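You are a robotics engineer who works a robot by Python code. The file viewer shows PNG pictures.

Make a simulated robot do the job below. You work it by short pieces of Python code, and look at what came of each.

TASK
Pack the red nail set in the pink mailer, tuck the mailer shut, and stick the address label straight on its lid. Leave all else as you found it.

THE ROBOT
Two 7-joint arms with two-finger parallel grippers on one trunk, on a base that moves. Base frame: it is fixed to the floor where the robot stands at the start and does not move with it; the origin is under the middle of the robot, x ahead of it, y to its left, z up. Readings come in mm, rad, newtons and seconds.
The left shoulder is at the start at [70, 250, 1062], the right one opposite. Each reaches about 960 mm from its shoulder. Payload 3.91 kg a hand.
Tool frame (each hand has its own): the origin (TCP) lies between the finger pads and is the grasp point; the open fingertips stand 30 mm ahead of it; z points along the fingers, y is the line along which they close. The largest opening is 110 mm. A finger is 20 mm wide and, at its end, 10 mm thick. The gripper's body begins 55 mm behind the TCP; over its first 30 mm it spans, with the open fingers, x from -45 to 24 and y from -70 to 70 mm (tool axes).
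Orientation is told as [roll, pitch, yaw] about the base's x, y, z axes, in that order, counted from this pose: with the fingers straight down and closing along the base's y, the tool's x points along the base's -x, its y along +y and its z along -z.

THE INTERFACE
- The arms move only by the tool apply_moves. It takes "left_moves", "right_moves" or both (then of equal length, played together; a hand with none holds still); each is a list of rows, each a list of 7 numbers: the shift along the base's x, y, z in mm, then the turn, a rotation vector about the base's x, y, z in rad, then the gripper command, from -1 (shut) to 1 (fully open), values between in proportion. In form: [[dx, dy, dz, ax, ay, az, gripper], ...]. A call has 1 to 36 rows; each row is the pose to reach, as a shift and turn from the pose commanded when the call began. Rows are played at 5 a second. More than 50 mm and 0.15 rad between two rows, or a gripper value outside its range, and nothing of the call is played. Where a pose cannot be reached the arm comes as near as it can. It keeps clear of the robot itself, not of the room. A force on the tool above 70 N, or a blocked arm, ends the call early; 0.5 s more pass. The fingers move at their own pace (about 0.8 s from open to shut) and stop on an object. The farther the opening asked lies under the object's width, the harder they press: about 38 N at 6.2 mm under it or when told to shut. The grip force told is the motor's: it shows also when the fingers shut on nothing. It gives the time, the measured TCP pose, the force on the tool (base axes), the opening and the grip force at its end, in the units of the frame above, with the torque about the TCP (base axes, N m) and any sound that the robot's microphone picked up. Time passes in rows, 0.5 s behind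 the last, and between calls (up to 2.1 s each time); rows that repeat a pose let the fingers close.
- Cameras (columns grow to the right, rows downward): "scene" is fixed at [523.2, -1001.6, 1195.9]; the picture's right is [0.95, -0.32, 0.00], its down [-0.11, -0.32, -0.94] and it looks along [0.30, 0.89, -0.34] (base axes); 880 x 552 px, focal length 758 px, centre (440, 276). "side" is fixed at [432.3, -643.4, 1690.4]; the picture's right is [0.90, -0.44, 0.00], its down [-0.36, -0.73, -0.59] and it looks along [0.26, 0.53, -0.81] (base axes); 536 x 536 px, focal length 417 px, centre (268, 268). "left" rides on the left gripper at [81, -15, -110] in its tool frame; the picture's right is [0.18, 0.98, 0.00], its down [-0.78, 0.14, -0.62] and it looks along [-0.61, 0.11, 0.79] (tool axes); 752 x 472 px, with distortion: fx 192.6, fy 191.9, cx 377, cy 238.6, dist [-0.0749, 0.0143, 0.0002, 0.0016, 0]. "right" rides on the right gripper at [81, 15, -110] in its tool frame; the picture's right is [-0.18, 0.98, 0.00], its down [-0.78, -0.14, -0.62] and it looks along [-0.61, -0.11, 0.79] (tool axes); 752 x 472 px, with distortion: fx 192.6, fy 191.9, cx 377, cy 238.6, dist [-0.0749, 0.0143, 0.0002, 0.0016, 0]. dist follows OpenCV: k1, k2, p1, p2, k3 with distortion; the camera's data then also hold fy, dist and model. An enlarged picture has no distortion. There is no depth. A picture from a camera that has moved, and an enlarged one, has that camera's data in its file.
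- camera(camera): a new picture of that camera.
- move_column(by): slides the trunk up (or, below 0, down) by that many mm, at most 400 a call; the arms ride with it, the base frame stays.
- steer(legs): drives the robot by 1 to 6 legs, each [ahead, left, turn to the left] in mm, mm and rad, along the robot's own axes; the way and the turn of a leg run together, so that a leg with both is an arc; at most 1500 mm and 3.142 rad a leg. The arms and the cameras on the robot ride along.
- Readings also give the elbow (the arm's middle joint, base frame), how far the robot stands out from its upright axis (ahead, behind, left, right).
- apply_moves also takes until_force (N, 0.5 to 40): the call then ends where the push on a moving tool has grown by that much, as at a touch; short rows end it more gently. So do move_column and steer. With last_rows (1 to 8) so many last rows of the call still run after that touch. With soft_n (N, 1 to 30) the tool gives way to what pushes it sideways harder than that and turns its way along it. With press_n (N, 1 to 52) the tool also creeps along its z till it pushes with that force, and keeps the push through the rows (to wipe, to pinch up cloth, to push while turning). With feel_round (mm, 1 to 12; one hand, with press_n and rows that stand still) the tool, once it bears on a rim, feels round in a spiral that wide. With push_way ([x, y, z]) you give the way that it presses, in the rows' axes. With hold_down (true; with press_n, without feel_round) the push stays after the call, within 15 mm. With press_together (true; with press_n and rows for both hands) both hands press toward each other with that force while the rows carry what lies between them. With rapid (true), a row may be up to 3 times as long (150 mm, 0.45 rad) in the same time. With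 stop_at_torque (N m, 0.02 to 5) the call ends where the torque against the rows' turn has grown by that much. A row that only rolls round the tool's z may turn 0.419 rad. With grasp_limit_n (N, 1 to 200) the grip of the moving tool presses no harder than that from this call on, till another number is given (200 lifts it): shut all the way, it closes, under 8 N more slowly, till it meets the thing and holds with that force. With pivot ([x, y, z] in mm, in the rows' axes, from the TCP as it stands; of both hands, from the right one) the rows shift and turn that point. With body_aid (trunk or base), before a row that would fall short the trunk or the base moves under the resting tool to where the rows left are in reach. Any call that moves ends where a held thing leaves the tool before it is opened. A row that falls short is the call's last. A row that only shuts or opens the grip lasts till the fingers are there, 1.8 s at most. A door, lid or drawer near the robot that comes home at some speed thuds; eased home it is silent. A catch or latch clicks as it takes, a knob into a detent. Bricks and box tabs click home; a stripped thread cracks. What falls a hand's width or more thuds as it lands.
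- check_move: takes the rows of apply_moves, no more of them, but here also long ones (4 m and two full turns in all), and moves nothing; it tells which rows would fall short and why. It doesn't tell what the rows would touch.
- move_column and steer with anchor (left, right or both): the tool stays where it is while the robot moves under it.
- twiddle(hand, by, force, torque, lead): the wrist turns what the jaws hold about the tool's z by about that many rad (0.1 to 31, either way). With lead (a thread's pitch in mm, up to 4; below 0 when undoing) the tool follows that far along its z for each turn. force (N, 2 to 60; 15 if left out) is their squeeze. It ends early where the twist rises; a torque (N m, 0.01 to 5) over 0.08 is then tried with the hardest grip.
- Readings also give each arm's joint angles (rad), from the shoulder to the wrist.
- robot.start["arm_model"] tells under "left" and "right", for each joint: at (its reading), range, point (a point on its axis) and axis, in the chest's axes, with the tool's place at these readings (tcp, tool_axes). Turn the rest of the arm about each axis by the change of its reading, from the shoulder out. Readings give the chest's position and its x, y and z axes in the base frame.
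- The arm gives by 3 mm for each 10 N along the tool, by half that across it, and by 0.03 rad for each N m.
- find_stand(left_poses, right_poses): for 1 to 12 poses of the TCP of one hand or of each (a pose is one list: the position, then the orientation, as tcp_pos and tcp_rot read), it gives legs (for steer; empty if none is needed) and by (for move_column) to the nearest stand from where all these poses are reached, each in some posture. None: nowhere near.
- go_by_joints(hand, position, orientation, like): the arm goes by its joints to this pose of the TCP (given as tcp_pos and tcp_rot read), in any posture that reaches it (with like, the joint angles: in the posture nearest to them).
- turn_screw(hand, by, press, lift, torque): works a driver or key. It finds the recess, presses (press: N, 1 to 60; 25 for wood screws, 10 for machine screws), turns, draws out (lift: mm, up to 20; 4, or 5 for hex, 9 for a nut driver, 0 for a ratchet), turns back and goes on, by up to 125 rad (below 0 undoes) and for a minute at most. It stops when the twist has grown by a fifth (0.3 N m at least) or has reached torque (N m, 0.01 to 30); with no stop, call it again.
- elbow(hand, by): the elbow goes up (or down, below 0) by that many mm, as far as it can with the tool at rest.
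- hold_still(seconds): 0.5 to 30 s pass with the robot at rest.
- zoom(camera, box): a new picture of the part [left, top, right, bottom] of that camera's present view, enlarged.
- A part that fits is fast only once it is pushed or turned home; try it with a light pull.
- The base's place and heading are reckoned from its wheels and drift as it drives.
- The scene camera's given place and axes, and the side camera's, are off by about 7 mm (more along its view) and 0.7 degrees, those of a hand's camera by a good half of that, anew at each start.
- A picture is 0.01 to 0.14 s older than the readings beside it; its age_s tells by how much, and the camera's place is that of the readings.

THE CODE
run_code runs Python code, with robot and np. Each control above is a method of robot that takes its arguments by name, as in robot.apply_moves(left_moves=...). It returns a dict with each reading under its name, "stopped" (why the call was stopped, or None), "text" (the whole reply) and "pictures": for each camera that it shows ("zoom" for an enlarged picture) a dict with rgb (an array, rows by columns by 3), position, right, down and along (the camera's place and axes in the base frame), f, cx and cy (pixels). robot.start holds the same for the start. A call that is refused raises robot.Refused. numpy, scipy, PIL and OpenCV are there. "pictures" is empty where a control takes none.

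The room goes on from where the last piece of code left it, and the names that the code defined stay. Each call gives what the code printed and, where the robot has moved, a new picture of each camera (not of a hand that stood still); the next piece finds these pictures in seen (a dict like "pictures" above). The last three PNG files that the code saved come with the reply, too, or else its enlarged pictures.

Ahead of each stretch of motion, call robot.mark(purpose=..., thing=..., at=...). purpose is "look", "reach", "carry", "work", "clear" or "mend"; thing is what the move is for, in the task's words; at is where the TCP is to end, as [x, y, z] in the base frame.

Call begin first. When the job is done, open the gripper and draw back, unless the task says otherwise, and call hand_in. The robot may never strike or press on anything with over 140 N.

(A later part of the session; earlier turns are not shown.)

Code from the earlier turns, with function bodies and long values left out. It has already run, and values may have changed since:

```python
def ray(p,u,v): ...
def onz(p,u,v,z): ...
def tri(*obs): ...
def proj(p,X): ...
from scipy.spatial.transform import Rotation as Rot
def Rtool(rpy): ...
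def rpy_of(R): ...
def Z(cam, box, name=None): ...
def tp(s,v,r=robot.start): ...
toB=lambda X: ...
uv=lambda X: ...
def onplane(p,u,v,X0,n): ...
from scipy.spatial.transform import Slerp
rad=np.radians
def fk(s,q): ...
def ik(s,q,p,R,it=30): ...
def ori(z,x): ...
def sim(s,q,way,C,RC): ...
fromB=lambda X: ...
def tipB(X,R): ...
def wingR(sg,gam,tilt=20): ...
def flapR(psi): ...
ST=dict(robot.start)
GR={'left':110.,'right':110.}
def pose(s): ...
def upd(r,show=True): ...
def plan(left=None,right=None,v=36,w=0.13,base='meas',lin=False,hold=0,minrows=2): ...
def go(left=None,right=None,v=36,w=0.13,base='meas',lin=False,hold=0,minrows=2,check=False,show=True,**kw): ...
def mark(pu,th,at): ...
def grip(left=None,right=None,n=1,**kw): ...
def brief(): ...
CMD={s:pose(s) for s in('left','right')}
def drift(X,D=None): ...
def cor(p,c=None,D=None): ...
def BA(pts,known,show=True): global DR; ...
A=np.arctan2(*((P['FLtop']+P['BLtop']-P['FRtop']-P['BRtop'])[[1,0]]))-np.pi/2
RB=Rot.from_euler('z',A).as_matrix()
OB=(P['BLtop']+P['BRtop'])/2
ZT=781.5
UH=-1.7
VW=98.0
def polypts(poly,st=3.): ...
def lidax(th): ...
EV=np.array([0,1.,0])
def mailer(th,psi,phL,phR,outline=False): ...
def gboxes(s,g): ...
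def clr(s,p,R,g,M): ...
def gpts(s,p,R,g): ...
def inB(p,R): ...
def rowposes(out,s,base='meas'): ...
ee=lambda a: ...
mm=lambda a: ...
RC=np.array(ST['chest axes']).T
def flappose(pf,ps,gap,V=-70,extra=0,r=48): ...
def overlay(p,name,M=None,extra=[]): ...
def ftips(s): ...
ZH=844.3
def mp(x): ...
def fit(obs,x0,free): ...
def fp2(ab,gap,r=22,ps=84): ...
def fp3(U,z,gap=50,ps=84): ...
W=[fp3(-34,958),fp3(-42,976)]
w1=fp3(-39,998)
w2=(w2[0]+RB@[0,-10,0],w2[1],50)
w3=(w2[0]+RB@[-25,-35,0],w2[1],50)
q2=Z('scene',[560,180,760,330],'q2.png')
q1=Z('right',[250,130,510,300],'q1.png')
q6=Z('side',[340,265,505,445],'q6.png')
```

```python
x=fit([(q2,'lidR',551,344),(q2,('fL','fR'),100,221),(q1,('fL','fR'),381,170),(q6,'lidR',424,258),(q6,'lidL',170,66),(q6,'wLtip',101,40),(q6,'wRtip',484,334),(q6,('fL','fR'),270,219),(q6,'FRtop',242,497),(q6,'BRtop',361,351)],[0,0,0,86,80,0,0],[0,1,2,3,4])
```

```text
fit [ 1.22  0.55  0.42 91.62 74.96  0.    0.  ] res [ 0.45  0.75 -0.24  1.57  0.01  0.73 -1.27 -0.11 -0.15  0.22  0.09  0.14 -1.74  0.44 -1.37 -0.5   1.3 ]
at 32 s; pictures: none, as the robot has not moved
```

```python
OB0,RB0,A0=OB.copy(),RB.copy(),A
def reframe(dU,dV,dy):
    global OB,RB,A
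    OB=fromB([dU,dV,0]);A=A+rad(dy);RB=Rot.from_euler('z',A).as_matrix()
reframe(1.2,0.3,0.3)
TL=25;AK=107;SK=28
def wR(sg,gam,tilt=TL):
    R=wingR(sg,gam,tilt);return R if sg>0 else R@np.diag([-1.,-1,1])
def wingpose(sg,th,ph,gam,gap,out=0,back=0,ak=AK,sk=SK,dz=0):
    a,w=lidax(th);xo=sg*EV;yo=np.array([-1.,0,0]);H=np.array([UH,0,ZH])+sg*VW*EV
    d=np.cos(rad(ph))*xo+np.sin(rad(ph))*w;no=np.sin(rad(ph))*xo-np.cos(rad(ph))*w
    b=np.cos(rad(gam))*xo+np.sin(rad(gam))*yo;n=-np.sin(rad(gam))*xo+np.cos(rad(gam))*yo
    if ph<gam: K=H+ak*a+52.5*d+1.5*no-(52.5-sk)*b
    else: K=H+ak*a+sk*d+1.5*no
    K=K+out*xo-back*n+[0,0,dz]
    R=wR(sg,gam);up=R[:,0]*np.sign(R[2,0])
    return (*tipB(K-9*up+1*R[:,2]+gap/2*n,R),gap)
TH=91.6
sched=[(TH,0,35,32,0,5),(TH,3,38,24,0,0),(91,18,53,24,0,0),(90.5,33,68,24,0,0),(90,50,68,27,0,0),(90,68,68,28,0,0),(90,85,52,28,0,0),(90,101,35,28,0,0)]
low=[(t,101,35,28,0,0) for t in(75,60,45,30)]
preL=wingpose(1,TH,0,35,32,out=38,back=5);preR=wingpose(-1,TH,0,35,32,out=38,back=5)
pl0,Rl0=pose('left');sl=Slerp([0,1],Rot.from_matrix([Rl0,preL[1]]));pr0,Rr0=pose('right');sr=Slerp([0,1],Rot.from_matrix([Rr0,preR[1]]))
print(toB(preL[0]),toB(preR[0]),toB(pr0))
wayL=[(fromB([-92,10,860]),Rl0,110),(fromB([-110,22,912]),sl(.12).as_matrix(),100),(fromB([-105,140,950]),sl(.6).as_matrix(),55),(fromB([-60,186,955]),sl(.88).as_matrix(),35),preL]
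wayR=[(fromB([-78,-155,987]),sr(.12).as_matrix(),48),(fromB([-80,-168,982]),sr(.28).as_matrix(),45),(fromB([-72,-185,968]),sr(.68).as_matrix(),38),(fromB([-48,-188,958]),sr(.9).as_matrix(),32),preR]
GRs=dict(GR);GR['left']=110
out,end=plan(wayL,wayR);M=mailer(TH,75,0,0)
for (pl,Rl,gl),(pr,Rr,gr) in zip(rowposes(out,'left'),rowposes(out,'right')):
    print(pl.round(),clr('left',pl,Rl,gl,M));print('     ',pr.round(),clr('right',pr,Rr,gr,M))
WL=[wingpose(1,*s) for s in sched+low];WR=[wingpose(-1,*s) for s in sched+low]
for s,l,r in zip(sched+low,WL,WR):
    M=mailer(s[0],75,s[1],s[1])
    print(s,toB(l[0]).round(),clr('left',*inB(l[0],l[1]),l[2],M));print('       ',clr('right',*inB(r[0],r[1]),r[2],dict(M,L=gpts('left',*inB(l[0],l[1]),l[2]))))
go(wayL+WL,wayR+WR,check=True,v=49,w=.147) if len(plan(wayL+WL,wayR+WR,49,.147)[0]['left_moves'])<=36 else None
def chk(L=None,R=None):
    o={}
    for s,W in(('left',L),('right',R)):
        if W:
            p0,R0_=pose(s);o[s+'_moves']=[list(w[0]-p0)+list(Rot.from_matrix(w[1]@R0_.T).as_rotvec())+[(w[2] if len(w)>2 else GR[s])/55-1] for w in W]
    print(robot.check_move(**o)['text'])
chk(wayL+WL,wayR+WR)
GR.update(GRs)
C=np.array(ST['chest position'])
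sim('right',ST['right_joint angles'],[(str(i),w[0],w[1]) for i,w in enumerate(wayR+WR)],C,RC)
sim('left',ST['left_joint angles'],[(str(i),w[0],w[1]) for i,w in enumerate(wayL+WL)],C,RC)
```

```text
+ | wL 239.1 tip+ | wR 71.1 tip+ | tray 107.1 tip-
[-108.   18.  903.] lid 82.5 tip+ | flap 34.5 dark | wL 85.3 tip+ | wR 106.8 tip- | tray 33.7 tip+
      [ -80. -165.  983.] lid 73.1 tip+ | flap 51.7 tip+ | wL 245.5 tip+ | wR 68.0 tip+ | tray 106.8 tip-
[-110.   27.  918.] lid 80.3 tip+ | flap 33.9 dark | wL 82.2 tip+ | wR 116.9 tip- | tray 41.7 tip+
      [ -80. -170.  981.] lid 72.8 tip+ | flap 56.7 tip+ | wL 250.6 tip+ | wR 63.9 tip+ | tray 106.5 tip-
[-110.   45.  928.] lid 75.2 tip+ | flap 35.5 dark | wL 75.6 tip+ | wR 131.2 tip- | tray 47.3 tip+
      [ -79. -174.  978.] lid 73.1 tip+ | flap 60.7 tip+ | wL 254.3 tip+ | wR 58.9 tip+ | tray 106.3 tip-
[-109.   69.  936.] lid 71.4 tip+ | flap 44.0 dark | wL 70.9 tip+ | wR 151.2 tip- | tray 55.1 tip+
      [ -78. -178.  976.] lid 74.5 tip+ | flap 63.5 tip+ | wL 256.9 tip- | wR 53.1 tip+ | tray 106.2 tip-
[-108.   96.  942.] lid 72.5 tip+ | flap 59.2 dark | wL 67.2 tip+ | wR 174.7 tip- | tray 64.5 tip+
      [ -76. -181.  973.] lid 76.8 tip+ | flap 66.4 tip+ | wL 258.2 tip- | wR 47.6 tip+ | tray 106.0 tip-
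[-107.  121.  947.] lid 77.9 tip+ | flap 73.1 fin- | wL 64.3 tip+ | wR 198.4 tip- | tray 76.0 tip+
      [ -74. -183.  971.] lid 78.2 tip+ | flap 69.2 tip+ | wL 258.8 tip- | wR 43.3 tip+ | tray 105.5 tip-
[-105.  142.  950.] lid 83.8 tip+ | flap 75.7 tip- | wL 62.2 tip+ | wR 218.5 tip- | tray 79.6 tip-
      [ -72. -185.  968.] lid 78.1 tip+ | flap 72.0 tip+ | wL 258.3 tip- | wR 40.5 tip+ | tray 104.6 tip-
[-96. 162. 953.] lid 86.7 tip+ | flap 75.3 tip- | wL 56.1 tip+ | wR 235.1 tip- | tray 84.8 tip-
      [ -67. -187.  964.] lid 77.9 tip+ | flap 73.9 tip- | wL 256.9 tip- | wR 38.0 tip+ | tray 103.3 tip-
[-78. 180. 954.] lid 85.3 tip- | flap 74.1 tip- | wL 46.8 tip+ | wR 247.4 tip- | tray 92.4 tip-
      [ -58. -188.  960.] lid 75.8 tip+ | flap 72.6 tip- | wL 254.5 tip- | wR 32.3 tip+ | tray 101.6 tip-
[-56. 186. 955.] lid 73.2 tip- | flap 70.1 tip- | wL 33.2 tip+ | wR 249.5 tip- | tray 97.0 tip-
      [ -45. -188.  958.] lid 70.2 tip- | flap 68.8 tip- | wL 251.2 tip- | wR 25.0 tip+ | tray 100.2 tip-
[-27. 187. 955.] lid 56.7 tip- | flap 64.2 tip- | wL 21.3 tip+ | wR 245.7 tip- | tray 98.1 tip-
      [ -23. -187.  956.] lid 56.6 tip- | flap 64.3 tip- | wL 246.5 tip- | wR 20.4 tip- | tray 99.0 tip-
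[ -9. 187. 955.] lid 50.1 tip- | flap 61.7 tip- | wL 6.0 tip- | wR 244.5 tip- | tray 98.5 tip-
      [  -9. -187.  955.] lid 50.1 tip- | flap 61.7 tip- | wL 244.5 tip- | wR 6.0 tip- | tray 98.5 tip-
(91.6, 0, 35, 32, 0, 5) [ -9. 149. 955.] lid 16.3 tip- | flap 34.4 tip- | wL 5.9 tip- | wR 206.6 tip- | tray 88.3 tip-
        lid 16.3 tip- | flap 34.4 tip- | wL 206.6 tip- | wR 5.9 tip- | tray 88.3 tip- | L 216.2 tip-
(91.6, 3, 38, 24, 0, 0) [-13. 148. 955.] lid 16.3 tip- | flap 34.4 tip- | wL 1.2 tip+ | wR 207.6 tip- | tray 88.4 tip-
        lid 16.3 tip- | flap 34.4 tip- | wL 207.6 tip- | wR 1.2 tip+ | tray 88.4 tip- | L 218.4 tip-
(91, 18, 53, 24, 0, 0) [-26. 142. 956.] lid 16.3 tip- | flap 33.1 tip- | wL 1.2 tip+ | wR 204.2 tip- | tray 88.4 tip-
        lid 16.3 tip- | flap 33.1 tip- | wL 204.2 tip- | wR 1.2 tip+ | tray 88.4 tip- | L 211.4 tip-
(90.5, 33, 68, 24, 0, 0) [-38. 134. 956.] lid 16.3 tip- | flap 28.2 fin- | wL 1.2 tip+ | wR 200.3 tip- | tray 75.9 cam
        lid 16.3 tip- | flap 28.2 fin- | wL 200.3 tip- | wR 1.2 tip+ | tray 88.4 tip- | L 168.2 rail
(90, 50, 68, 27, 0, 0) [-51. 122. 955.] lid 25.4 tip- | flap 28.2 fin- | wL 1.4 tip+ | wR 189.2 tip- | tray 77.8 cam
        lid 25.4 tip- | flap 28.2 fin- | wL 189.2 tip- | wR 1.4 tip+ | tray 88.2 tip- | L 145.5 rail
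(90, 68, 68, 28, 0, 0) [-60. 108. 955.] lid 26.7 tip+ | flap 29.3 fin- | wL 1.5 tip+ | wR 176.4 tip- | tray 79.4 cam
        lid 26.7 tip+ | flap 29.3 fin- | wL 176.4 tip- | wR 1.5 tip+ | tray 88.2 tip+ | L 116.9 rail
(90, 85, 52, 28, 0, 0) [-62. 109. 955.] lid 23.3 tip+ | flap 32.2 fin- | wL 1.0 tip+ | wR 172.9 tip- | tray 88.2 tip+
        lid 23.3 tip+ | flap 32.2 fin- | wL 172.9 tip- | wR 1.0 tip+ | tray 88.2 tip+ | L 142.3 tip-
(90, 101, 35, 28, 0, 0) [-58. 111. 955.] lid 18.8 tip+ | flap 31.7 tip+ | wL 0.8 tip+ | wR 159.4 tip- | tray 88.2 tip+
        lid 18.8 tip+ | flap 31.7 tip+ | wL 159.4 tip- | wR 0.8 tip+ | tray 88.2 tip+ | L 142.5 tip-
(75, 101, 35, 28, 0, 0) [-85. 111. 945.] lid 19.0 tip+ | flap 23.9 fin- | wL 0.7 tip+ | wR 159.4 tip- | tray 77.3 tip+
        lid 19.0 tip+ | flap 23.9 fin- | wL 159.4 tip- | wR 0.7 tip+ | tray 77.3 tip+ | L 142.5 tip-
(60, 101, 35, 28, 0, 0) [-108.  111.  927.] lid 19.8 tip+ | flap 13.8 fin- | wL 0.6 tip+ | wR 159.7 tip- | tray 59.9 tip+
        lid 19.8 tip+ | flap 13.8 fin- | wL 159.7 tip- | wR 0.6 tip+ | tray 59.9 tip+ | L 142.5 tip-
(45, 101, 35, 28, 0, 0) [-126.  111.  904.] lid 21.1 tip+ | flap 4.6 tip- | wL 0.4 tip+ | wR 160.3 tip- | tray 37.2 tip+
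        lid 21.1 tip+ | flap 4.6 tip- | wL 160.3 tip- | wR 0.4 tip+ | tray 37.2 tip+ | L 142.5 tip-
(30, 101, 35, 28, 0, 0) [-137.  111.  878.] lid 22.8 tip+ | flap -2.6 tip- | wL 0.5 tip+ | wR 161.1 tip- | tray 10.6 tip+
        lid 22.8 tip+ | flap -2.6 tip- | wL 161.1 tip- | wR 0.5 tip+ | tray 10.6 tip+ | L 142.5 tip-
rows 27
every row is in reach
every row is in reach
right 0 [ 0.76  0.97 -0.56  1.52 -0.55  1.22 -2.59] 0.0 elbow [  267. -1073.   905.]
right 1 [ 0.68  1.03 -0.51  1.6  -0.57  1.09 -2.33] 0.0 elbow [  241. -1087.   908.]
right 2 [ 0.76  1.21 -0.71  1.73 -0.68  0.77 -1.61] 0.0 elbow [  208. -1119.   964.]
right 3 [ 0.96  1.21 -0.9   1.72 -0.91  0.74 -1.07] 0.0 elbow [  226. -1119.   985.]
right 4 [ 1.08  1.12 -0.99  1.61 -1.03  0.8  -0.83] 0.0 elbow [  263. -1104.   986.]
right 5 [ 1.11  1.09 -1.03  1.66 -1.11  0.74 -0.72] 0.0 elbow [  276. -1097.   985.]
right 6 [ 1.12  1.11 -1.05  1.71 -1.18  0.68 -0.63] 0.0 elbow [  270. -1101.   989.]
right 7 [ 1.19  1.18 -1.18  1.9  -1.75  0.52  0.06] 0.0 elbow [  252. -1113.  1008.]
right 8 [ 1.11  1.15 -1.1   2.04 -2.36  0.71  0.71] 0.0 elbow [  256. -1108.   992.]
right 9 [ 1.08  1.15 -1.06  2.09 -2.4   0.75  0.75] 0.0 elbow [  255. -1107.   987.]
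right 10 [ 1.05  1.13 -1.03  2.13 -2.43  0.79  0.78] 0.0 elbow [  259. -1103.   979.]
right 11 [ 1.12  1.19 -1.11  2.03 -1.92  0.55  0.24] 0.0 elbow [  245. -1114.  1000.]
right 12 [ 1.1   1.16 -1.06  1.87 -1.24  0.64 -0.54] 0.0 elbow [  254. -1109.   992.]
right 13 [ 1.06  1.21 -1.07  1.95 -1.25  0.59 -0.53] 0.0 elbow [  232. -1119.   997.]
right 14 [ 1.01  1.26 -1.08  2.01 -1.25  0.53 -0.54] 0.0 elbow [  213. -1126.   999.]
right 15 [ 0.96  1.3  -1.09  2.05 -1.25  0.47 -0.57] 0.0 elbow [  199. -1130.  1000.]
right 16 [ 0.9   1.31 -1.11  2.07 -1.24  0.42 -0.63] 0.0 elbow [  191. -1131.   996.]
left 0 [ 1.53 -0.02 -1.58  1.39  1.27 -1.52  1.42] 0.0 elbow [ 499. -279. 1049.]
left 1 [ 1.62  0.06 -1.57  1.57  1.27 -1.48  1.43] 0.0 elbow [ 500. -247. 1086.]
left 2 [ 1.6   0.55 -1.56  2.02  0.98 -1.06  1.11] 0.0 elbow [ 453.  -60. 1077.]
left 3 [ 1.53  0.74 -1.56  1.96  1.   -0.63  0.69] 0.0 elbow [ 412.    3. 1053.]
left 4 [ 1.54  0.71 -1.61  1.78  1.24 -0.41  0.33] 0.0 elbow [ 419.   -6. 1055.]
left 5 [ 1.5   0.63 -1.56  1.76  1.13 -0.46  0.43] 0.0 elbow [ 437.  -34. 1042.]
left 6 [ 1.46  0.62 -1.5   1.79  0.99 -0.53  0.55] 0.0 elbow [ 437.  -35. 1028.]
left 7 [ 1.34  0.56 -1.37  1.9   0.58 -0.87  0.94] 0.0 elbow [443. -55. 989.]
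left 8 [ 1.31  0.45 -1.35  1.94  0.37 -1.21  1.17] 0.0 elbow [458. -94. 973.]
left 9 [ 1.3   0.43 -1.35  1.97  0.35 -1.25  1.19] 0.0 elbow [ 461. -103.  971.]
left 10 [ 1.3   0.4  -1.36  1.97  0.34 -1.29  1.21] 0.0 elbow [ 466. -116.  969.]
left 11 [ 1.32  0.5  -1.36  1.97  0.52 -0.96  1.  ] 0.0 elbow [451. -76. 980.]
left 12 [ 1.41  0.58 -1.45  1.89  0.89 -0.61  0.63] 0.0 elbow [ 443.  -49. 1013.]
left 13 [ 1.36  0.6  -1.43  1.97  0.79 -0.65  0.7 ] 0.0 elbow [437. -43. 996.]
left 14 [ 1.29  0.61 -1.41  2.03  0.7  -0.69  0.74] 0.0 elbow [430. -40. 975.]
left 15 [ 1.22  0.61 -1.4   2.07  0.62 -0.71  0.77] 0.0 elbow [422. -38. 953.]
left 16 [ 1.15  0.61 -1.4   2.08  0.54 -0.7   0.78] 0.0 elbow [412. -37. 930.]
at 32 s; pictures: scene, side
```

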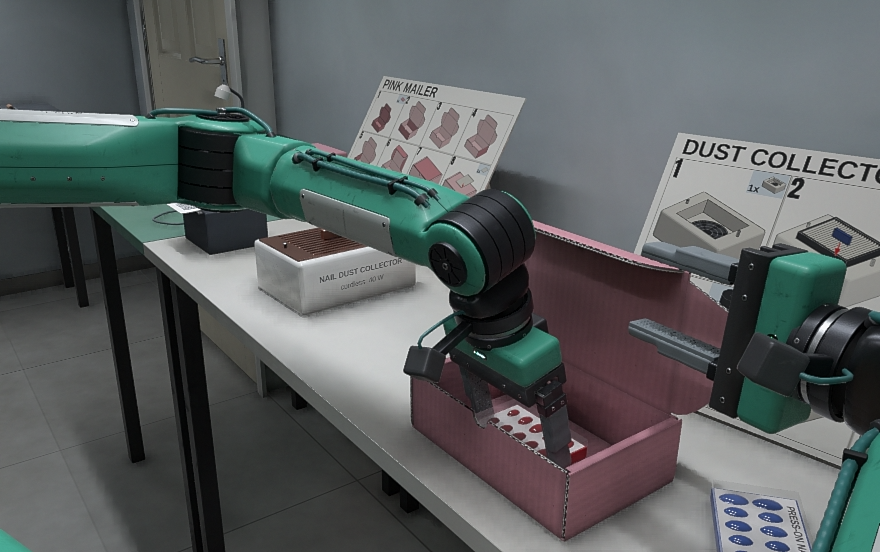

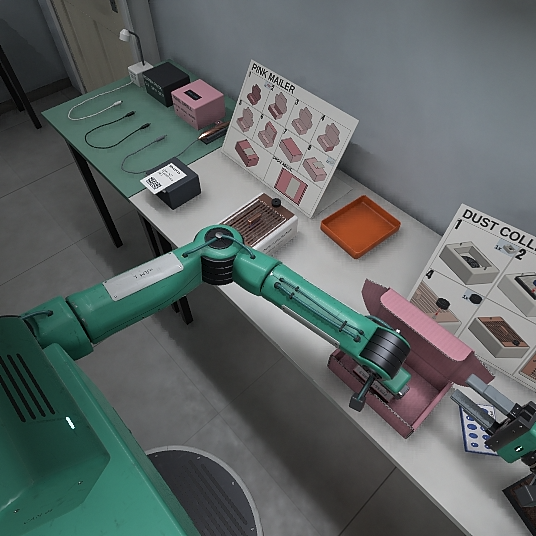

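```python
for ak,sk,gam,gap in [(100,30,25,24),(102,30,25,26),(103,31,20,26),(100,28,30,26),(104,32,25,23)]:
    print(ak,sk,gam,gap)
    for th in(90,45,30):
        l=wingpose(1,th,100,gam,gap,ak=ak,sk=sk);M=mailer(th,75,100,100);p,R=inB(l[0],l[1])
        Y=(M['wL']-p)@R;lo,hi=gboxes('left',gap)['tip-'];q=np.maximum(np.array(lo)-Y,Y-np.array(hi))
        print('   ',th,clr('left',p,R,gap,M),'inner-wing %.1f'%np.linalg.norm(np.maximum(q,0),axis=1).min())
```

```text
100 30 25 24
    90 lid 20.2 tip+ | flap 37.8 tip+ | wL 0.4 tip+ | wR 167.8 tip- | tray 81.2 tip+ inner-wing 1.9
    45 lid 22.6 tip+ | flap 13.9 fin- | wL 0.8 tip+ | wR 168.0 tip- | tray 30.8 tip+ inner-wing 1.0
    30 lid 23.9 tip+ | flap 8.7 fin- | wL 0.9 tip+ | wR 168.5 tip- | tray 5.4 tip+ inner-wing 3.9
102 30 25 26
    90 lid 20.2 tip+ | flap 36.0 tip+ | wL 1.0 tip+ | wR 167.0 tip- | tray 83.2 tip+ inner-wing 3.9
    45 lid 22.6 tip+ | flap 13.2 fin- | wL 1.1 tip+ | wR 167.4 tip- | tray 32.2 tip+ inner-wing 4.2
    30 lid 23.9 tip+ | flap 6.1 tip- | wL 1.0 tip+ | wR 168.0 tip- | tray 6.4 tip+ inner-wing 7.6
103 31 20 26
    90 lid 21.0 tip+ | flap 34.8 tip+ | wL 0.3 tip+ | wR 169.9 tip- | tray 84.2 tip+ inner-wing 4.6
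    45 lid 23.2 tip+ | flap 15.0 tip- | wL 0.7 tip+ | wR 170.2 tip- | tray 32.2 tip+ inner-wing 5.5
    30 lid 24.3 tip+ | flap 7.5 tip- | wL 0.8 tip+ | wR 170.9 tip- | tray 6.0 tip+ inner-wing 9.3
100 28 30 26
    90 lid 18.5 tip+ | flap 37.8 tip+ | wL 0.4 tip+ | wR 164.5 tip- | tray 81.2 tip+ inner-wing 2.5
    45 lid 20.9 tip+ | flap 9.7 fin- | wL 0.7 tip+ | wR 164.8 tip- | tray 32.2 tip+ inner-wing 2.1
    30 lid 22.5 tip+ | flap 4.8 fin- | wL 0.9 tip+ | wR 165.4 tip- | tray 7.1 tip+ inner-wing 4.9
104 32 25 23
    90 lid 22.2 tip+ | flap 34.5 tip+ | wL 1.0 tip+ | wR 167.9 tip- | tray 85.2 tip+ inner-wing 2.8
    45 lid 24.6 tip+ | flap 14.0 tip- | wL 0.9 tip+ | wR 168.3 tip- | tray 32.2 tip+ inner-wing 3.9
    30 lid 25.7 tip+ | flap 7.1 tip- | wL 1.0 tip+ | wR 168.8 tip- | tray 5.7 tip+ inner-wing 7.4
at 32 s; pictures: none, as the robot has not moved
```

```python
AK=102;SK=30
wp_=lambda sg,*a,**k: wingpose(sg,*a,**dict(dict(ak=AK,sk=SK),**k))
mark('clear','red nail set',wayL[1][0])
grip(left=110);print(ST['left_grip_width'])
sched=[(TH,0,35,31,0,5),(TH,3,38,22,0,0),(91,18,53,22,0,0),(90.5,33,68,22,0,0),(90,50,68,26,0,0),(90,68,68,26,0,0),(90,85,48,26,0,0),(90,101,25,26,0,0)]
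WL=[wp_(1,*s) for s in sched];WR=[wp_(-1,*s) for s in sched]
wayL=wayL[:3]+[(fromB([-60,190,951]),wayL[3][1],35),wp_(1,TH,0,35,31,out=40,back=5),wp_(1,TH,0,35,31,out=18,back=5),WL[0]]
wayR=wayR[:3]+[(fromB([-48,192,953]),wayR[3][1],32),wp_(-1,TH,0,35,31,out=40,back=5),wp_(-1,TH,0,35,31,out=18,back=5),WR[0]]
out,end=plan(wayL,wayR,v=22);M=mailer(TH,75,0,0)
for (pl,Rl,gl),(pr,Rr,gr) in zip(rowposes(out,'left'),rowposes(out,'right')):
    print(pl.round(),clr('left',pl,Rl,gl,{k:M[k] for k in('flap','wL','tray')}),'  R',clr('right',pr,Rr,gr,{k:M[k] for k in('flap','wR')}))
mark('reach','pink mailer side flaps',WL[0][0])
go(wayL,wayR,v=22,show=False);brief()
def views(x=None,a=[470,170,830,480],b=[335,255,515,445]):
    global q2,q6
    q2=Z('scene',a,'q2.png');q6=Z('side',b,'q6.png')
    if x is not None: overlay(q2,'q2.png',mailer(*x,True));overlay(q6,'q6.png',mailer(*x,True))
views((TH,75,0,0))
```

```text
110.1
[-86.   9. 829.] flap 19.8 wrist | wL 77.6 fin+ | tray 21.6 fin+   R flap 41.2 tip+ | wR 68.2 dark
[-89.  10. 847.] flap 21.5 wrist | wL 78.5 fin+ | tray 21.3 fin+   R flap 42.5 tip+ | wR 73.4 tip-
[-95.  11. 869.] flap 32.3 dark | wL 77.8 tip+ | tray 26.3 tip+   R flap 44.8 tip+ | wR 72.1 tip+
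[-104.   15.  892.] flap 33.0 dark | wL 83.1 tip+ | tray 28.5 tip+   R flap 49.0 tip+ | wR 69.4 tip+
[-110.   21.  910.] flap 34.8 dark | wL 85.6 tip+ | tray 37.6 tip+   R flap 53.7 tip+ | wR 66.5 tip+
[-110.   33.  921.] flap 34.0 dark | wL 79.8 tip+ | tray 43.1 tip+   R flap 58.1 tip+ | wR 62.3 tip+
[-109.   55.  931.] flap 37.6 dark | wL 73.7 tip+ | tray 49.7 tip+   R flap 61.8 tip+ | wR 56.8 tip+
[-108.   83.  939.] flap 49.8 dark | wL 69.6 tip+ | tray 59.2 tip+   R flap 64.7 tip+ | wR 50.8 tip+
[-107.  110.  945.] flap 66.4 dark | wL 66.2 tip+ | tray 70.8 tip+   R flap 67.8 tip+ | wR 45.7 tip+
[-106.  131.  949.] flap 74.3 tip- | wL 63.7 tip+ | tray 78.0 tip-   R flap 70.3 tip+ | wR 42.3 tip+
[-105.  141.  950.] flap 75.7 tip- | wL 62.3 tip+ | tray 79.3 tip-   R flap 71.5 tip+ | wR 40.3 tip+
[-103.  147.  950.] flap 76.1 tip- | wL 61.3 tip+ | tray 79.7 tip-   R flap 66.7 tip+ | wR 36.2 tip+
[-102.  152.  950.] flap 76.6 tip- | wL 60.3 tip+ | tray 80.5 tip-   R flap 55.7 tip+ | wR 30.6 tip+
[-100.  157.  950.] flap 77.0 tip- | wL 59.3 tip+ | tray 81.3 tip-   R flap 40.1 tip+ | wR 28.4 tip+
[-97. 162. 950.] flap 77.4 tip- | wL 58.3 tip+ | tray 82.2 tip-   R flap 22.0 tip+ | wR 27.2 tip+
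[-95. 166. 951.] flap 77.6 tip- | wL 57.2 tip+ | tray 83.2 tip-   R flap 13.9 tip+ | wR 26.7 tip+
[-92. 170. 951.] flap 78.0 tip- | wL 56.1 tip+ | tray 84.4 tip-   R flap 8.0 fin+ | wR 35.7 fin+
[-90. 173. 951.] flap 78.3 tip- | wL 55.0 tip+ | tray 85.6 tip-   R flap 6.4 fin+ | wR 29.9 rail
[-87. 176. 951.] flap 78.5 tip- | wL 53.8 tip+ | tray 86.9 tip-   R flap -11.2 rail | wR 28.2 rail
[-84. 179. 951.] flap 78.6 tip- | wL 52.5 tip+ | tray 88.2 tip-   R flap -11.5 rail | wR 43.1 rail
[-81. 182. 951.] flap 78.5 tip- | wL 51.2 tip+ | tray 89.5 tip-   R flap -11.2 rail | wR 64.0 rail
[-78. 184. 951.] flap 78.5 tip- | wL 49.8 tip+ | tray 90.6 tip-   R flap -11.3 rail | wR 84.5 wrist
[-75. 186. 951.] flap 78.4 tip- | wL 48.3 tip+ | tray 91.7 tip-   R flap -11.3 rail | wR 96.3 wrist
[-72. 187. 951.] flap 78.2 tip- | wL 46.7 tip+ | tray 92.7 tip-   R flap -11.5 rail | wR 110.3 wrist
[-69. 188. 951.] flap 78.0 tip- | wL 44.9 tip+ | tray 93.5 tip-   R flap -11.4 rail | wR 122.2 wrist
[-66. 189. 951.] flap 77.7 tip- | wL 43.0 tip+ | tray 94.2 tip-   R flap -6.5 rail | wR 131.5 wrist
[-63. 190. 951.] flap 77.3 tip- | wL 41.1 tip+ | tray 94.7 tip-   R flap -0.6 green | wR 137.6 wrist
[-60. 190. 951.] flap 76.6 tip- | wL 39.0 tip+ | tray 95.1 tip-   R flap -0.1 green | wR 139.8 wrist
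[-57. 190. 951.] flap 75.7 tip- | wL 37.0 tip+ | tray 95.2 tip-   R flap -3.5 green | wR 136.8 wrist
[-54. 190. 951.] flap 74.8 tip- | wL 34.8 tip+ | tray 95.3 tip-   R flap -10.6 green | wR 129.8 wrist
[-50. 190. 951.] flap 73.9 tip- | wL 32.7 tip+ | tray 95.4 tip-   R flap -14.9 green | wR 119.3 wrist
[-47. 190. 951.] flap 73.1 tip- | wL 30.6 tip+ | tray 95.4 tip-   R flap -14.7 green | wR 105.8 wrist
[-43. 190. 951.] flap 72.4 tip- | wL 28.8 tip+ | tray 95.5 tip-   R flap -14.8 green | wR 89.9 wrist
[-39. 190. 951.] flap 71.8 tip- | wL 27.4 tip+ | tray 95.5 tip-   R flap -14.9 green | wR 74.9 wrist
[-35. 190. 951.] flap 71.2 tip- | wL 26.3 tip+ | tray 95.6 tip-   R flap -14.9 green | wR 51.3 green
[-32. 190. 951.] flap 70.7 tip- | wL 25.8 tip+ | tray 95.6 tip-   R flap -14.8 green | wR 21.7 rail
[-28. 191. 951.] flap 70.2 tip- | wL 23.7 tip- | tray 95.7 tip-   R flap -11.5 green | wR 0.3 rail
[-25. 191. 951.] flap 69.7 tip- | wL 20.5 tip- | tray 95.7 tip-   R flap -5.6 rail | wR -2.5 rail
[-21. 191. 951.] flap 69.2 tip- | wL 17.5 tip- | tray 95.8 tip-   R flap 11.7 fin+ | wR -0.3 fin+
[-19. 191. 950.] flap 68.9 tip- | wL 14.8 tip- | tray 95.8 tip-   R flap 22.9 fin+ | wR -6.0 fin+
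[-16. 191. 950.] flap 68.5 tip- | wL 12.6 tip- | tray 95.8 tip-   R flap 33.4 tip- | wR -7.4 fin+
[-14. 191. 950.] flap 68.3 tip- | wL 10.8 tip- | tray 95.9 tip-   R flap 41.4 tip- | wR 4.4 tip+
[-12. 191. 950.] flap 68.1 tip- | wL 9.5 tip- | tray 95.9 tip-   R flap 52.2 tip- | wR 8.2 tip-
[-11. 191. 950.] flap 67.9 tip- | wL 8.7 tip- | tray 96.0 tip-   R flap 61.9 tip- | wR 7.0 tip-
[-10. 191. 950.] flap 67.9 tip- | wL 8.3 tip- | tray 96.1 tip-   R flap 67.3 tip- | wR 7.9 tip-
[-10. 181. 950.] flap 59.5 tip- | wL 6.3 tip- | tray 91.4 tip-   R flap 59.5 tip- | wR 6.3 tip-
[-10. 160. 950.] flap 44.6 tip- | wL 6.3 tip- | tray 84.9 tip-   R flap 44.6 tip- | wR 6.3 tip-
[-10. 151. 950.] flap 39.8 tip- | wL 6.0 tip+ | tray 83.5 tip-   R flap 39.8 tip- | wR 6.0 tip+
rows 48
Traceback (most recent call last):
  File "code43", line 14, in <module>
    go(wayL,wayR,v=22,show=False);brief()
    ~~^^^^^^^^^^^^^^^^^^^^^^^^^^^
  File "code14", line 38, in go
    r=upd(robot.apply_moves(**out,**kw),show)
          ~~~~~~~~~~~~~~~~~^^^^^^^^^^^^
Refused: the rows must be a list of 1 to 36 entries
at 33 s; pictures: scene, left, side
```

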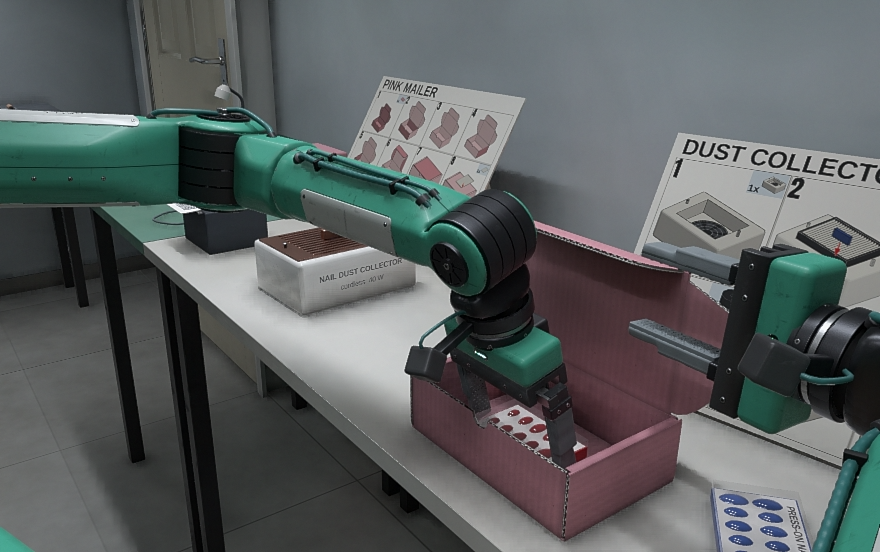

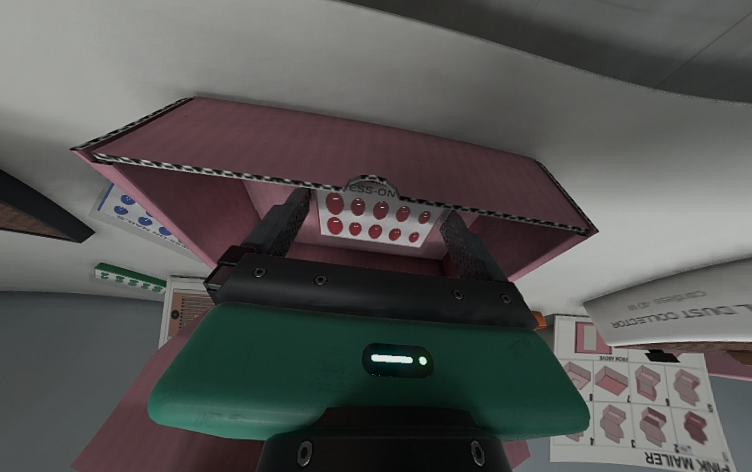

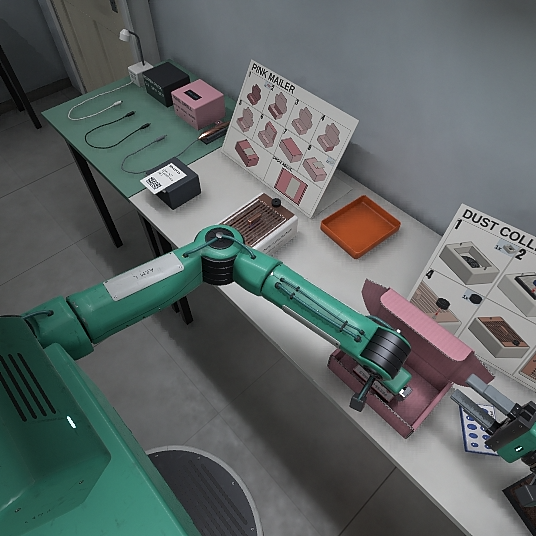

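```python
def mind(s,p,R,g,X):
    Y=(X-p)@R;best=1e9
    for bn,(lo,hi) in gboxes(s,g).items():
        q=np.maximum(np.array(lo)-Y,Y-np.array(hi));best=min(best,(np.linalg.norm(np.maximum(q,0),axis=1)+np.minimum(q.max(1),0)).min())
    return best
def pathclr(L,R,M,**k):
    out,end=plan(L,R,**k);X=np.vstack(list(M.values()));res={}
    rp={s:rowposes(out,s,k.get('base','meas')) for s in end}
    for s in end:
        res[s]=np.array([mind(s,*a,X) for a in rp[s]]);res[s+'_lowz']=np.array([gpts(s,*a)[:,2].min()-ZT for a in rp[s]])
    if len(end)==2: res['hands']=np.array([mind('right',*b,gpts('left',*a)) for a,b in zip(rp['left'],rp['right'])])
    for n,v in res.items(): print(n,v.round())
    return min(v.min() for v in res.values())
wayR[3]=(fromB([-48,-192,953]),wayR[3][1],32)
assert pathclr(wayL,wayR,mailer(TH,75,0,0),v=24)>4.5
mark('reach','pink mailer side flaps',WL[0][0])
go(wayL,wayR,v=24,show=False);brief()
def views(x=None,a=[470,170,830,480],b=[335,255,515,445]):
    global q2,q6
    q2=Z('scene',a,'q2.png');q6=Z('side',b,'q6.png')
    if x is not None: overlay(q2,'q2.png',mailer(*x,True));overlay(q6,'q6.png',mailer(*x,True))
views((TH,75,0,0))
```

```text
left [20. 21. 26. 30. 34. 34. 39. 52. 66. 63. 60. 52. 44. 30. 13.  6.  6.  6.]
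left_lowz [ 17.  36.  59.  82.  97. 107. 116. 124. 131. 135. 138. 139. 127. 119. 112. 109. 109. 109.]
right [41. 43. 45. 50. 55. 59. 56. 50. 45. 42. 40. 36. 31. 24. 13.  6.  6.  6.]
right_lowz [135. 133. 131. 130. 128. 128. 129. 132. 136. 141. 147. 145. 145. 147. 147. 147. 147. 147.]
hands [ 69.  66.  67.  78.  94. 116. 142. 172. 202. 229. 254. 279. 298. 301. 301. 284. 240. 221.]
rows 18
left err [-1.02 -0.07 -2.72] [-0.14 -0.14 -0.22] stopped None
right err [-0.35  2.26  0.88] [-0.04  0.14 -0.04] stopped None
left tcp [821.5, -271.2, 947.6] rot [-0.001, -1.138, -0.664] F [0.0, -0.2, 0.6] M [0.0, 0.0, 0.01] w 41.8 gf 0.0 
   q [1.463, 0.63, -1.518, 1.777, 1.098, -0.475, 0.424] elbow [422.7, 103.9, 1030.2]
right tcp [910.9, -556.9, 951.2] rot [-0.005, 1.133, -1.888] F [-0.5, 0.0, 0.3] M [0.04, 0.02, 0.0] w 30.1 gf 0.1 
   q [1.248, 1.136, -1.223, 1.677, -1.0, 0.668, -0.787] elbow [579.1, -975.1, 1015.5]
at 37 s; pictures: scene, right, left, side, q2.png, q6.png
```

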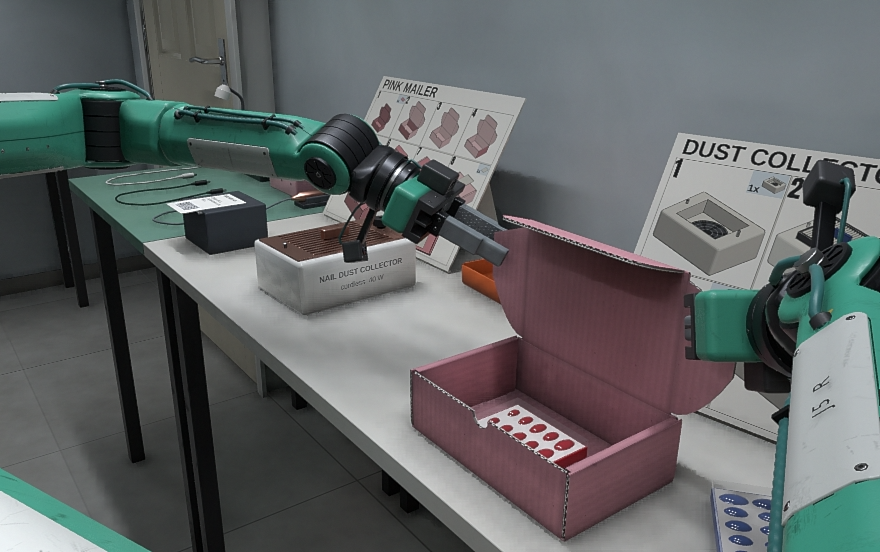

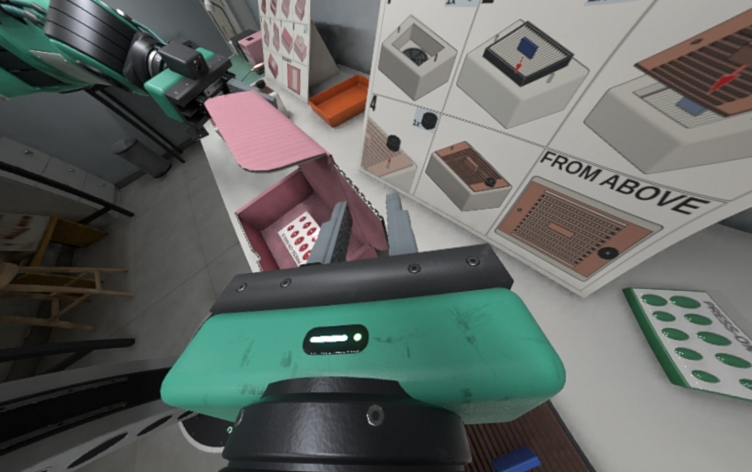

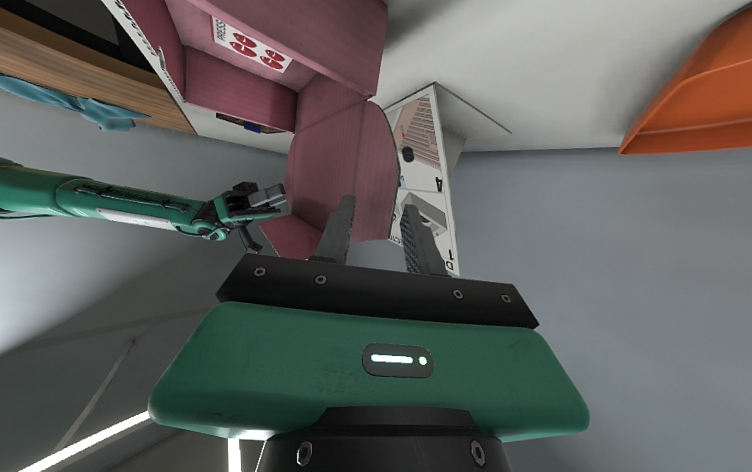

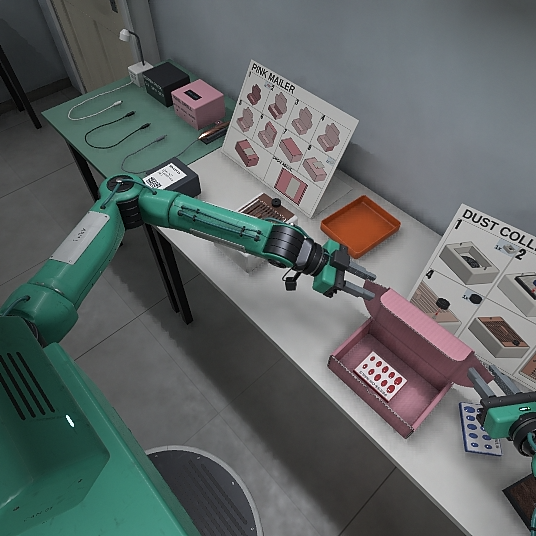

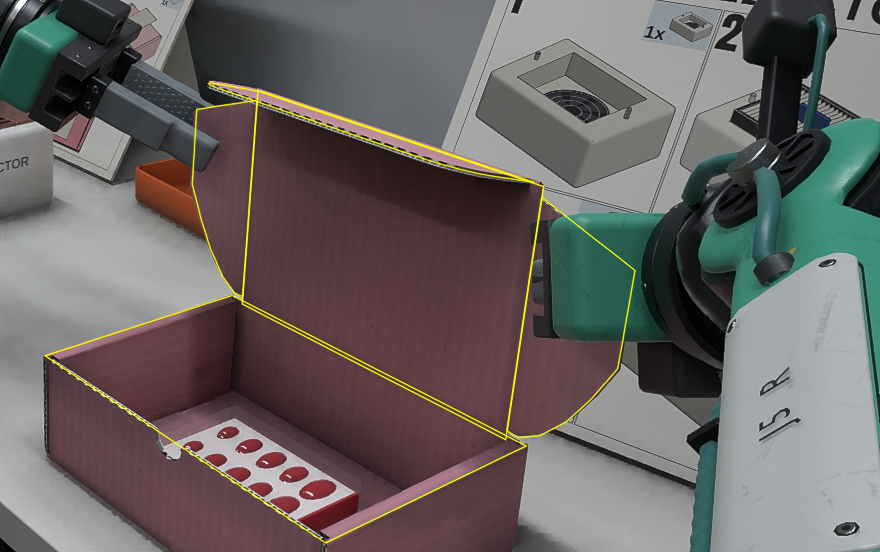

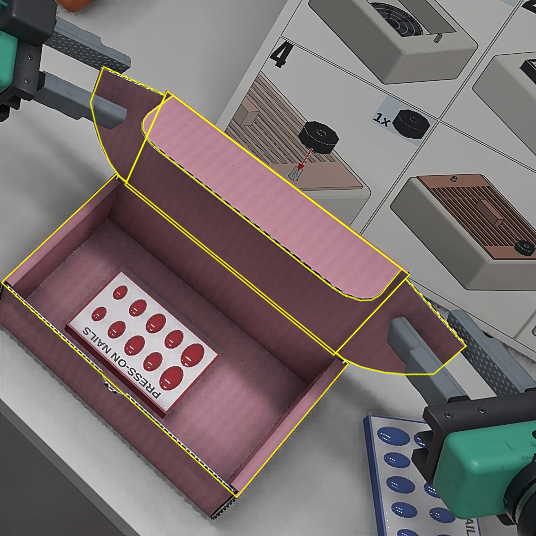

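```python
mark('work','pink mailer side flaps',WL[-1][0])
def half():
    for s in('left','right'): CMD[s]=((CMD[s][0]+pose(s)[0])/2,CMD[s][1])
half()
go(WL[1:2],WR[1:2],v=6,base='cmd',grasp_limit_n=200,show=False);brief()
views((TH,75,3,3))
```

```text
rows 2
left err [-0.91  0.29 -0.99] [-0.14 -0.29 -0.2 ] stopped None
right err [-0.47  0.25 -0.09] [ 0.13  0.26 -0.05] stopped None
left tcp [818.9, -272.7, 949.4] rot [0.002, -1.14, -0.614] F [0.1, -0.1, -0.5] M [0.04, -0.02, 0.04] w 21.9 gf 0.1 
   q [1.428, 0.627, -1.473, 1.81, 0.958, -0.539, 0.553] elbow [425.3, 98.2, 1019.5]
right tcp [907.5, -558.9, 950.3] rot [-0.012, 1.135, -1.947] F [-0.4, -0.1, -0.5] M [0.01, 0.0, 0.01] w 22.5 gf 0.2 
   q [1.26, 1.159, -1.25, 1.717, -1.061, 0.609, -0.7] elbow [576.9, -978.4, 1019.3]
at 38 s; pictures: scene, right, left, side, q2.png, q6.png
```

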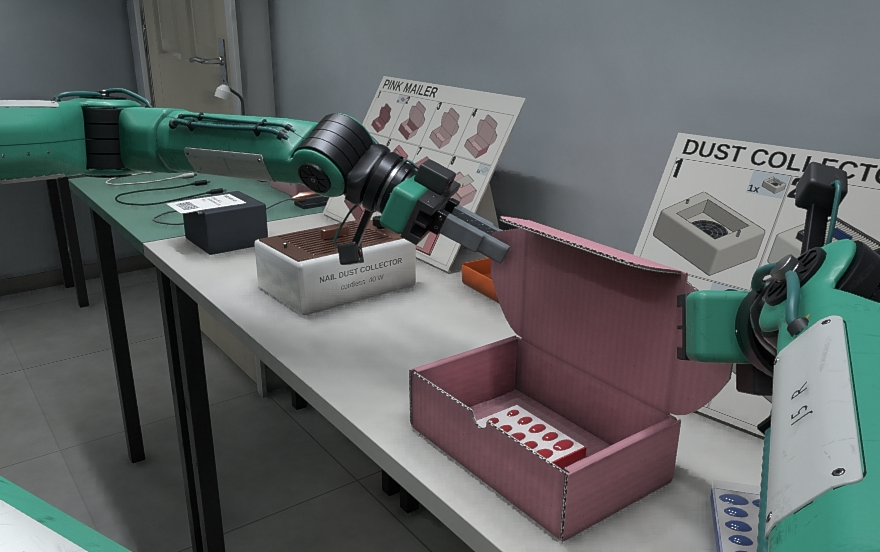

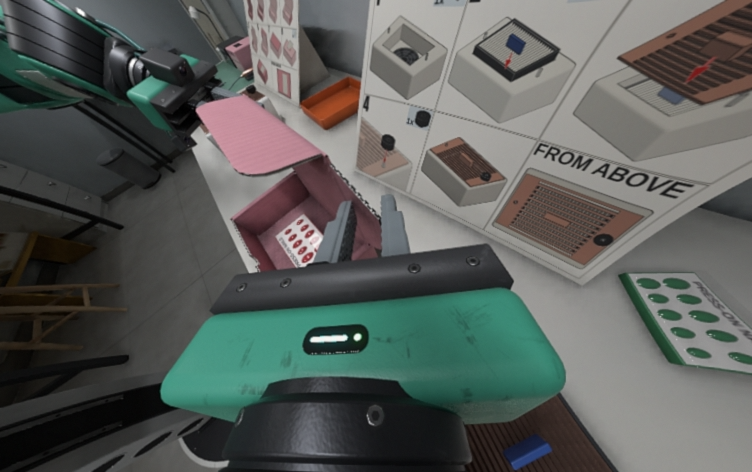

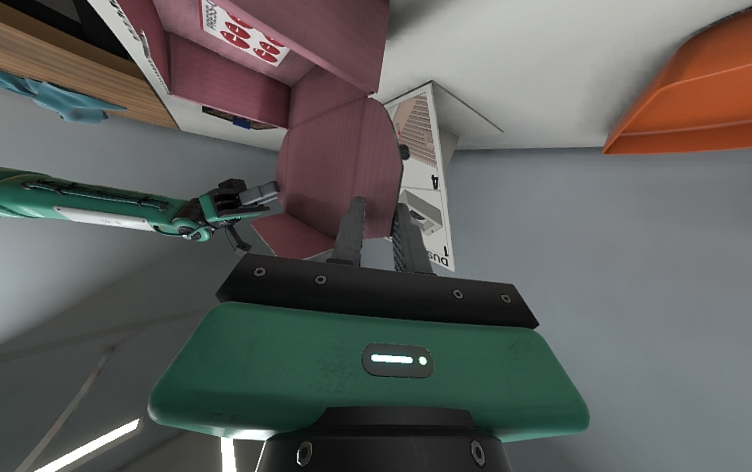

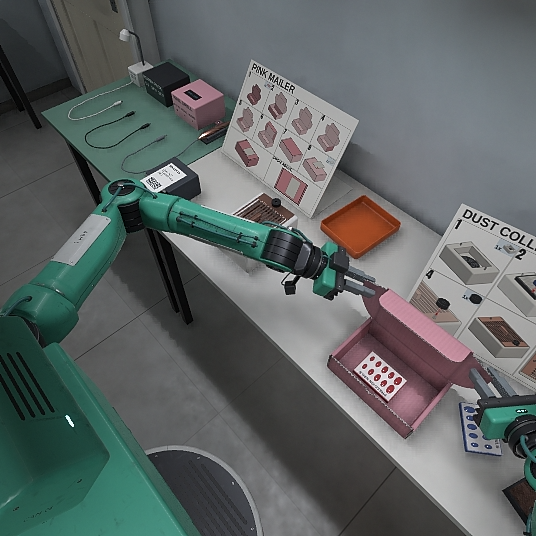

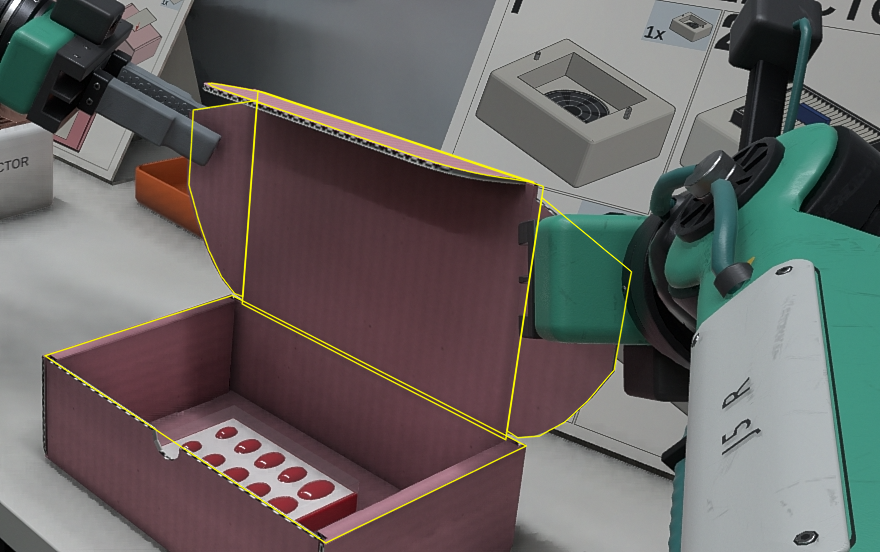

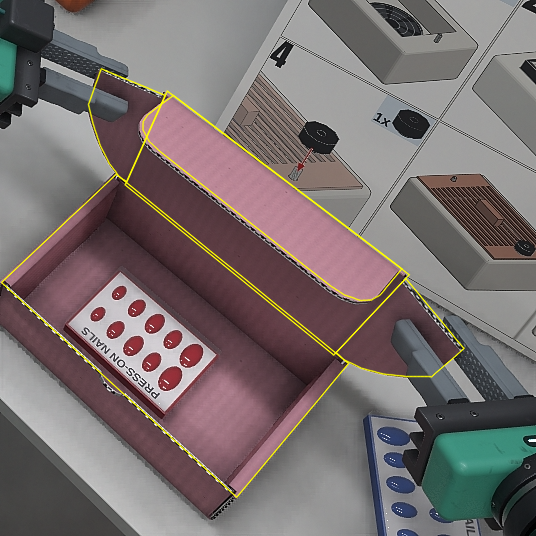

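```python
go(WL[2:5],WR[2:5],v=7,w=0.1,base='cmd',show=False);brief()
views((90,75,50,50))
```

```text
rows 10
left err [-1.61 -0.93  0.1 ] [-0.23 -0.18 -0.  ] stopped None
right err [-0.03 -0.03  0.6 ] [ 0.14  0.22 -0.35] stopped None
left tcp [788.2, -310.4, 950.5] rot [-0.009, -1.138, -0.077] F [-0.2, 2.4, -1.0] M [0.04, 0.0, 0.04] w 26.0 gf 1.3 
   q [1.286, 0.428, -1.347, 1.983, 0.33, -1.269, 1.201] elbow [469.0, 40.8, 963.6]
right tcp [862.6, -545.9, 951.0] rot [-0.01, 1.133, -2.474] F [0.7, -1.8, 0.4] M [0.01, 0.0, -0.03] w 25.5 gf 0.5 
   q [1.306, 1.203, -1.353, 2.105, -2.449, 0.668, 0.89] elbow [565.4, -987.4, 1026.5]
at 40 s; pictures: scene, right, left, side, q2.png, q6.png
```

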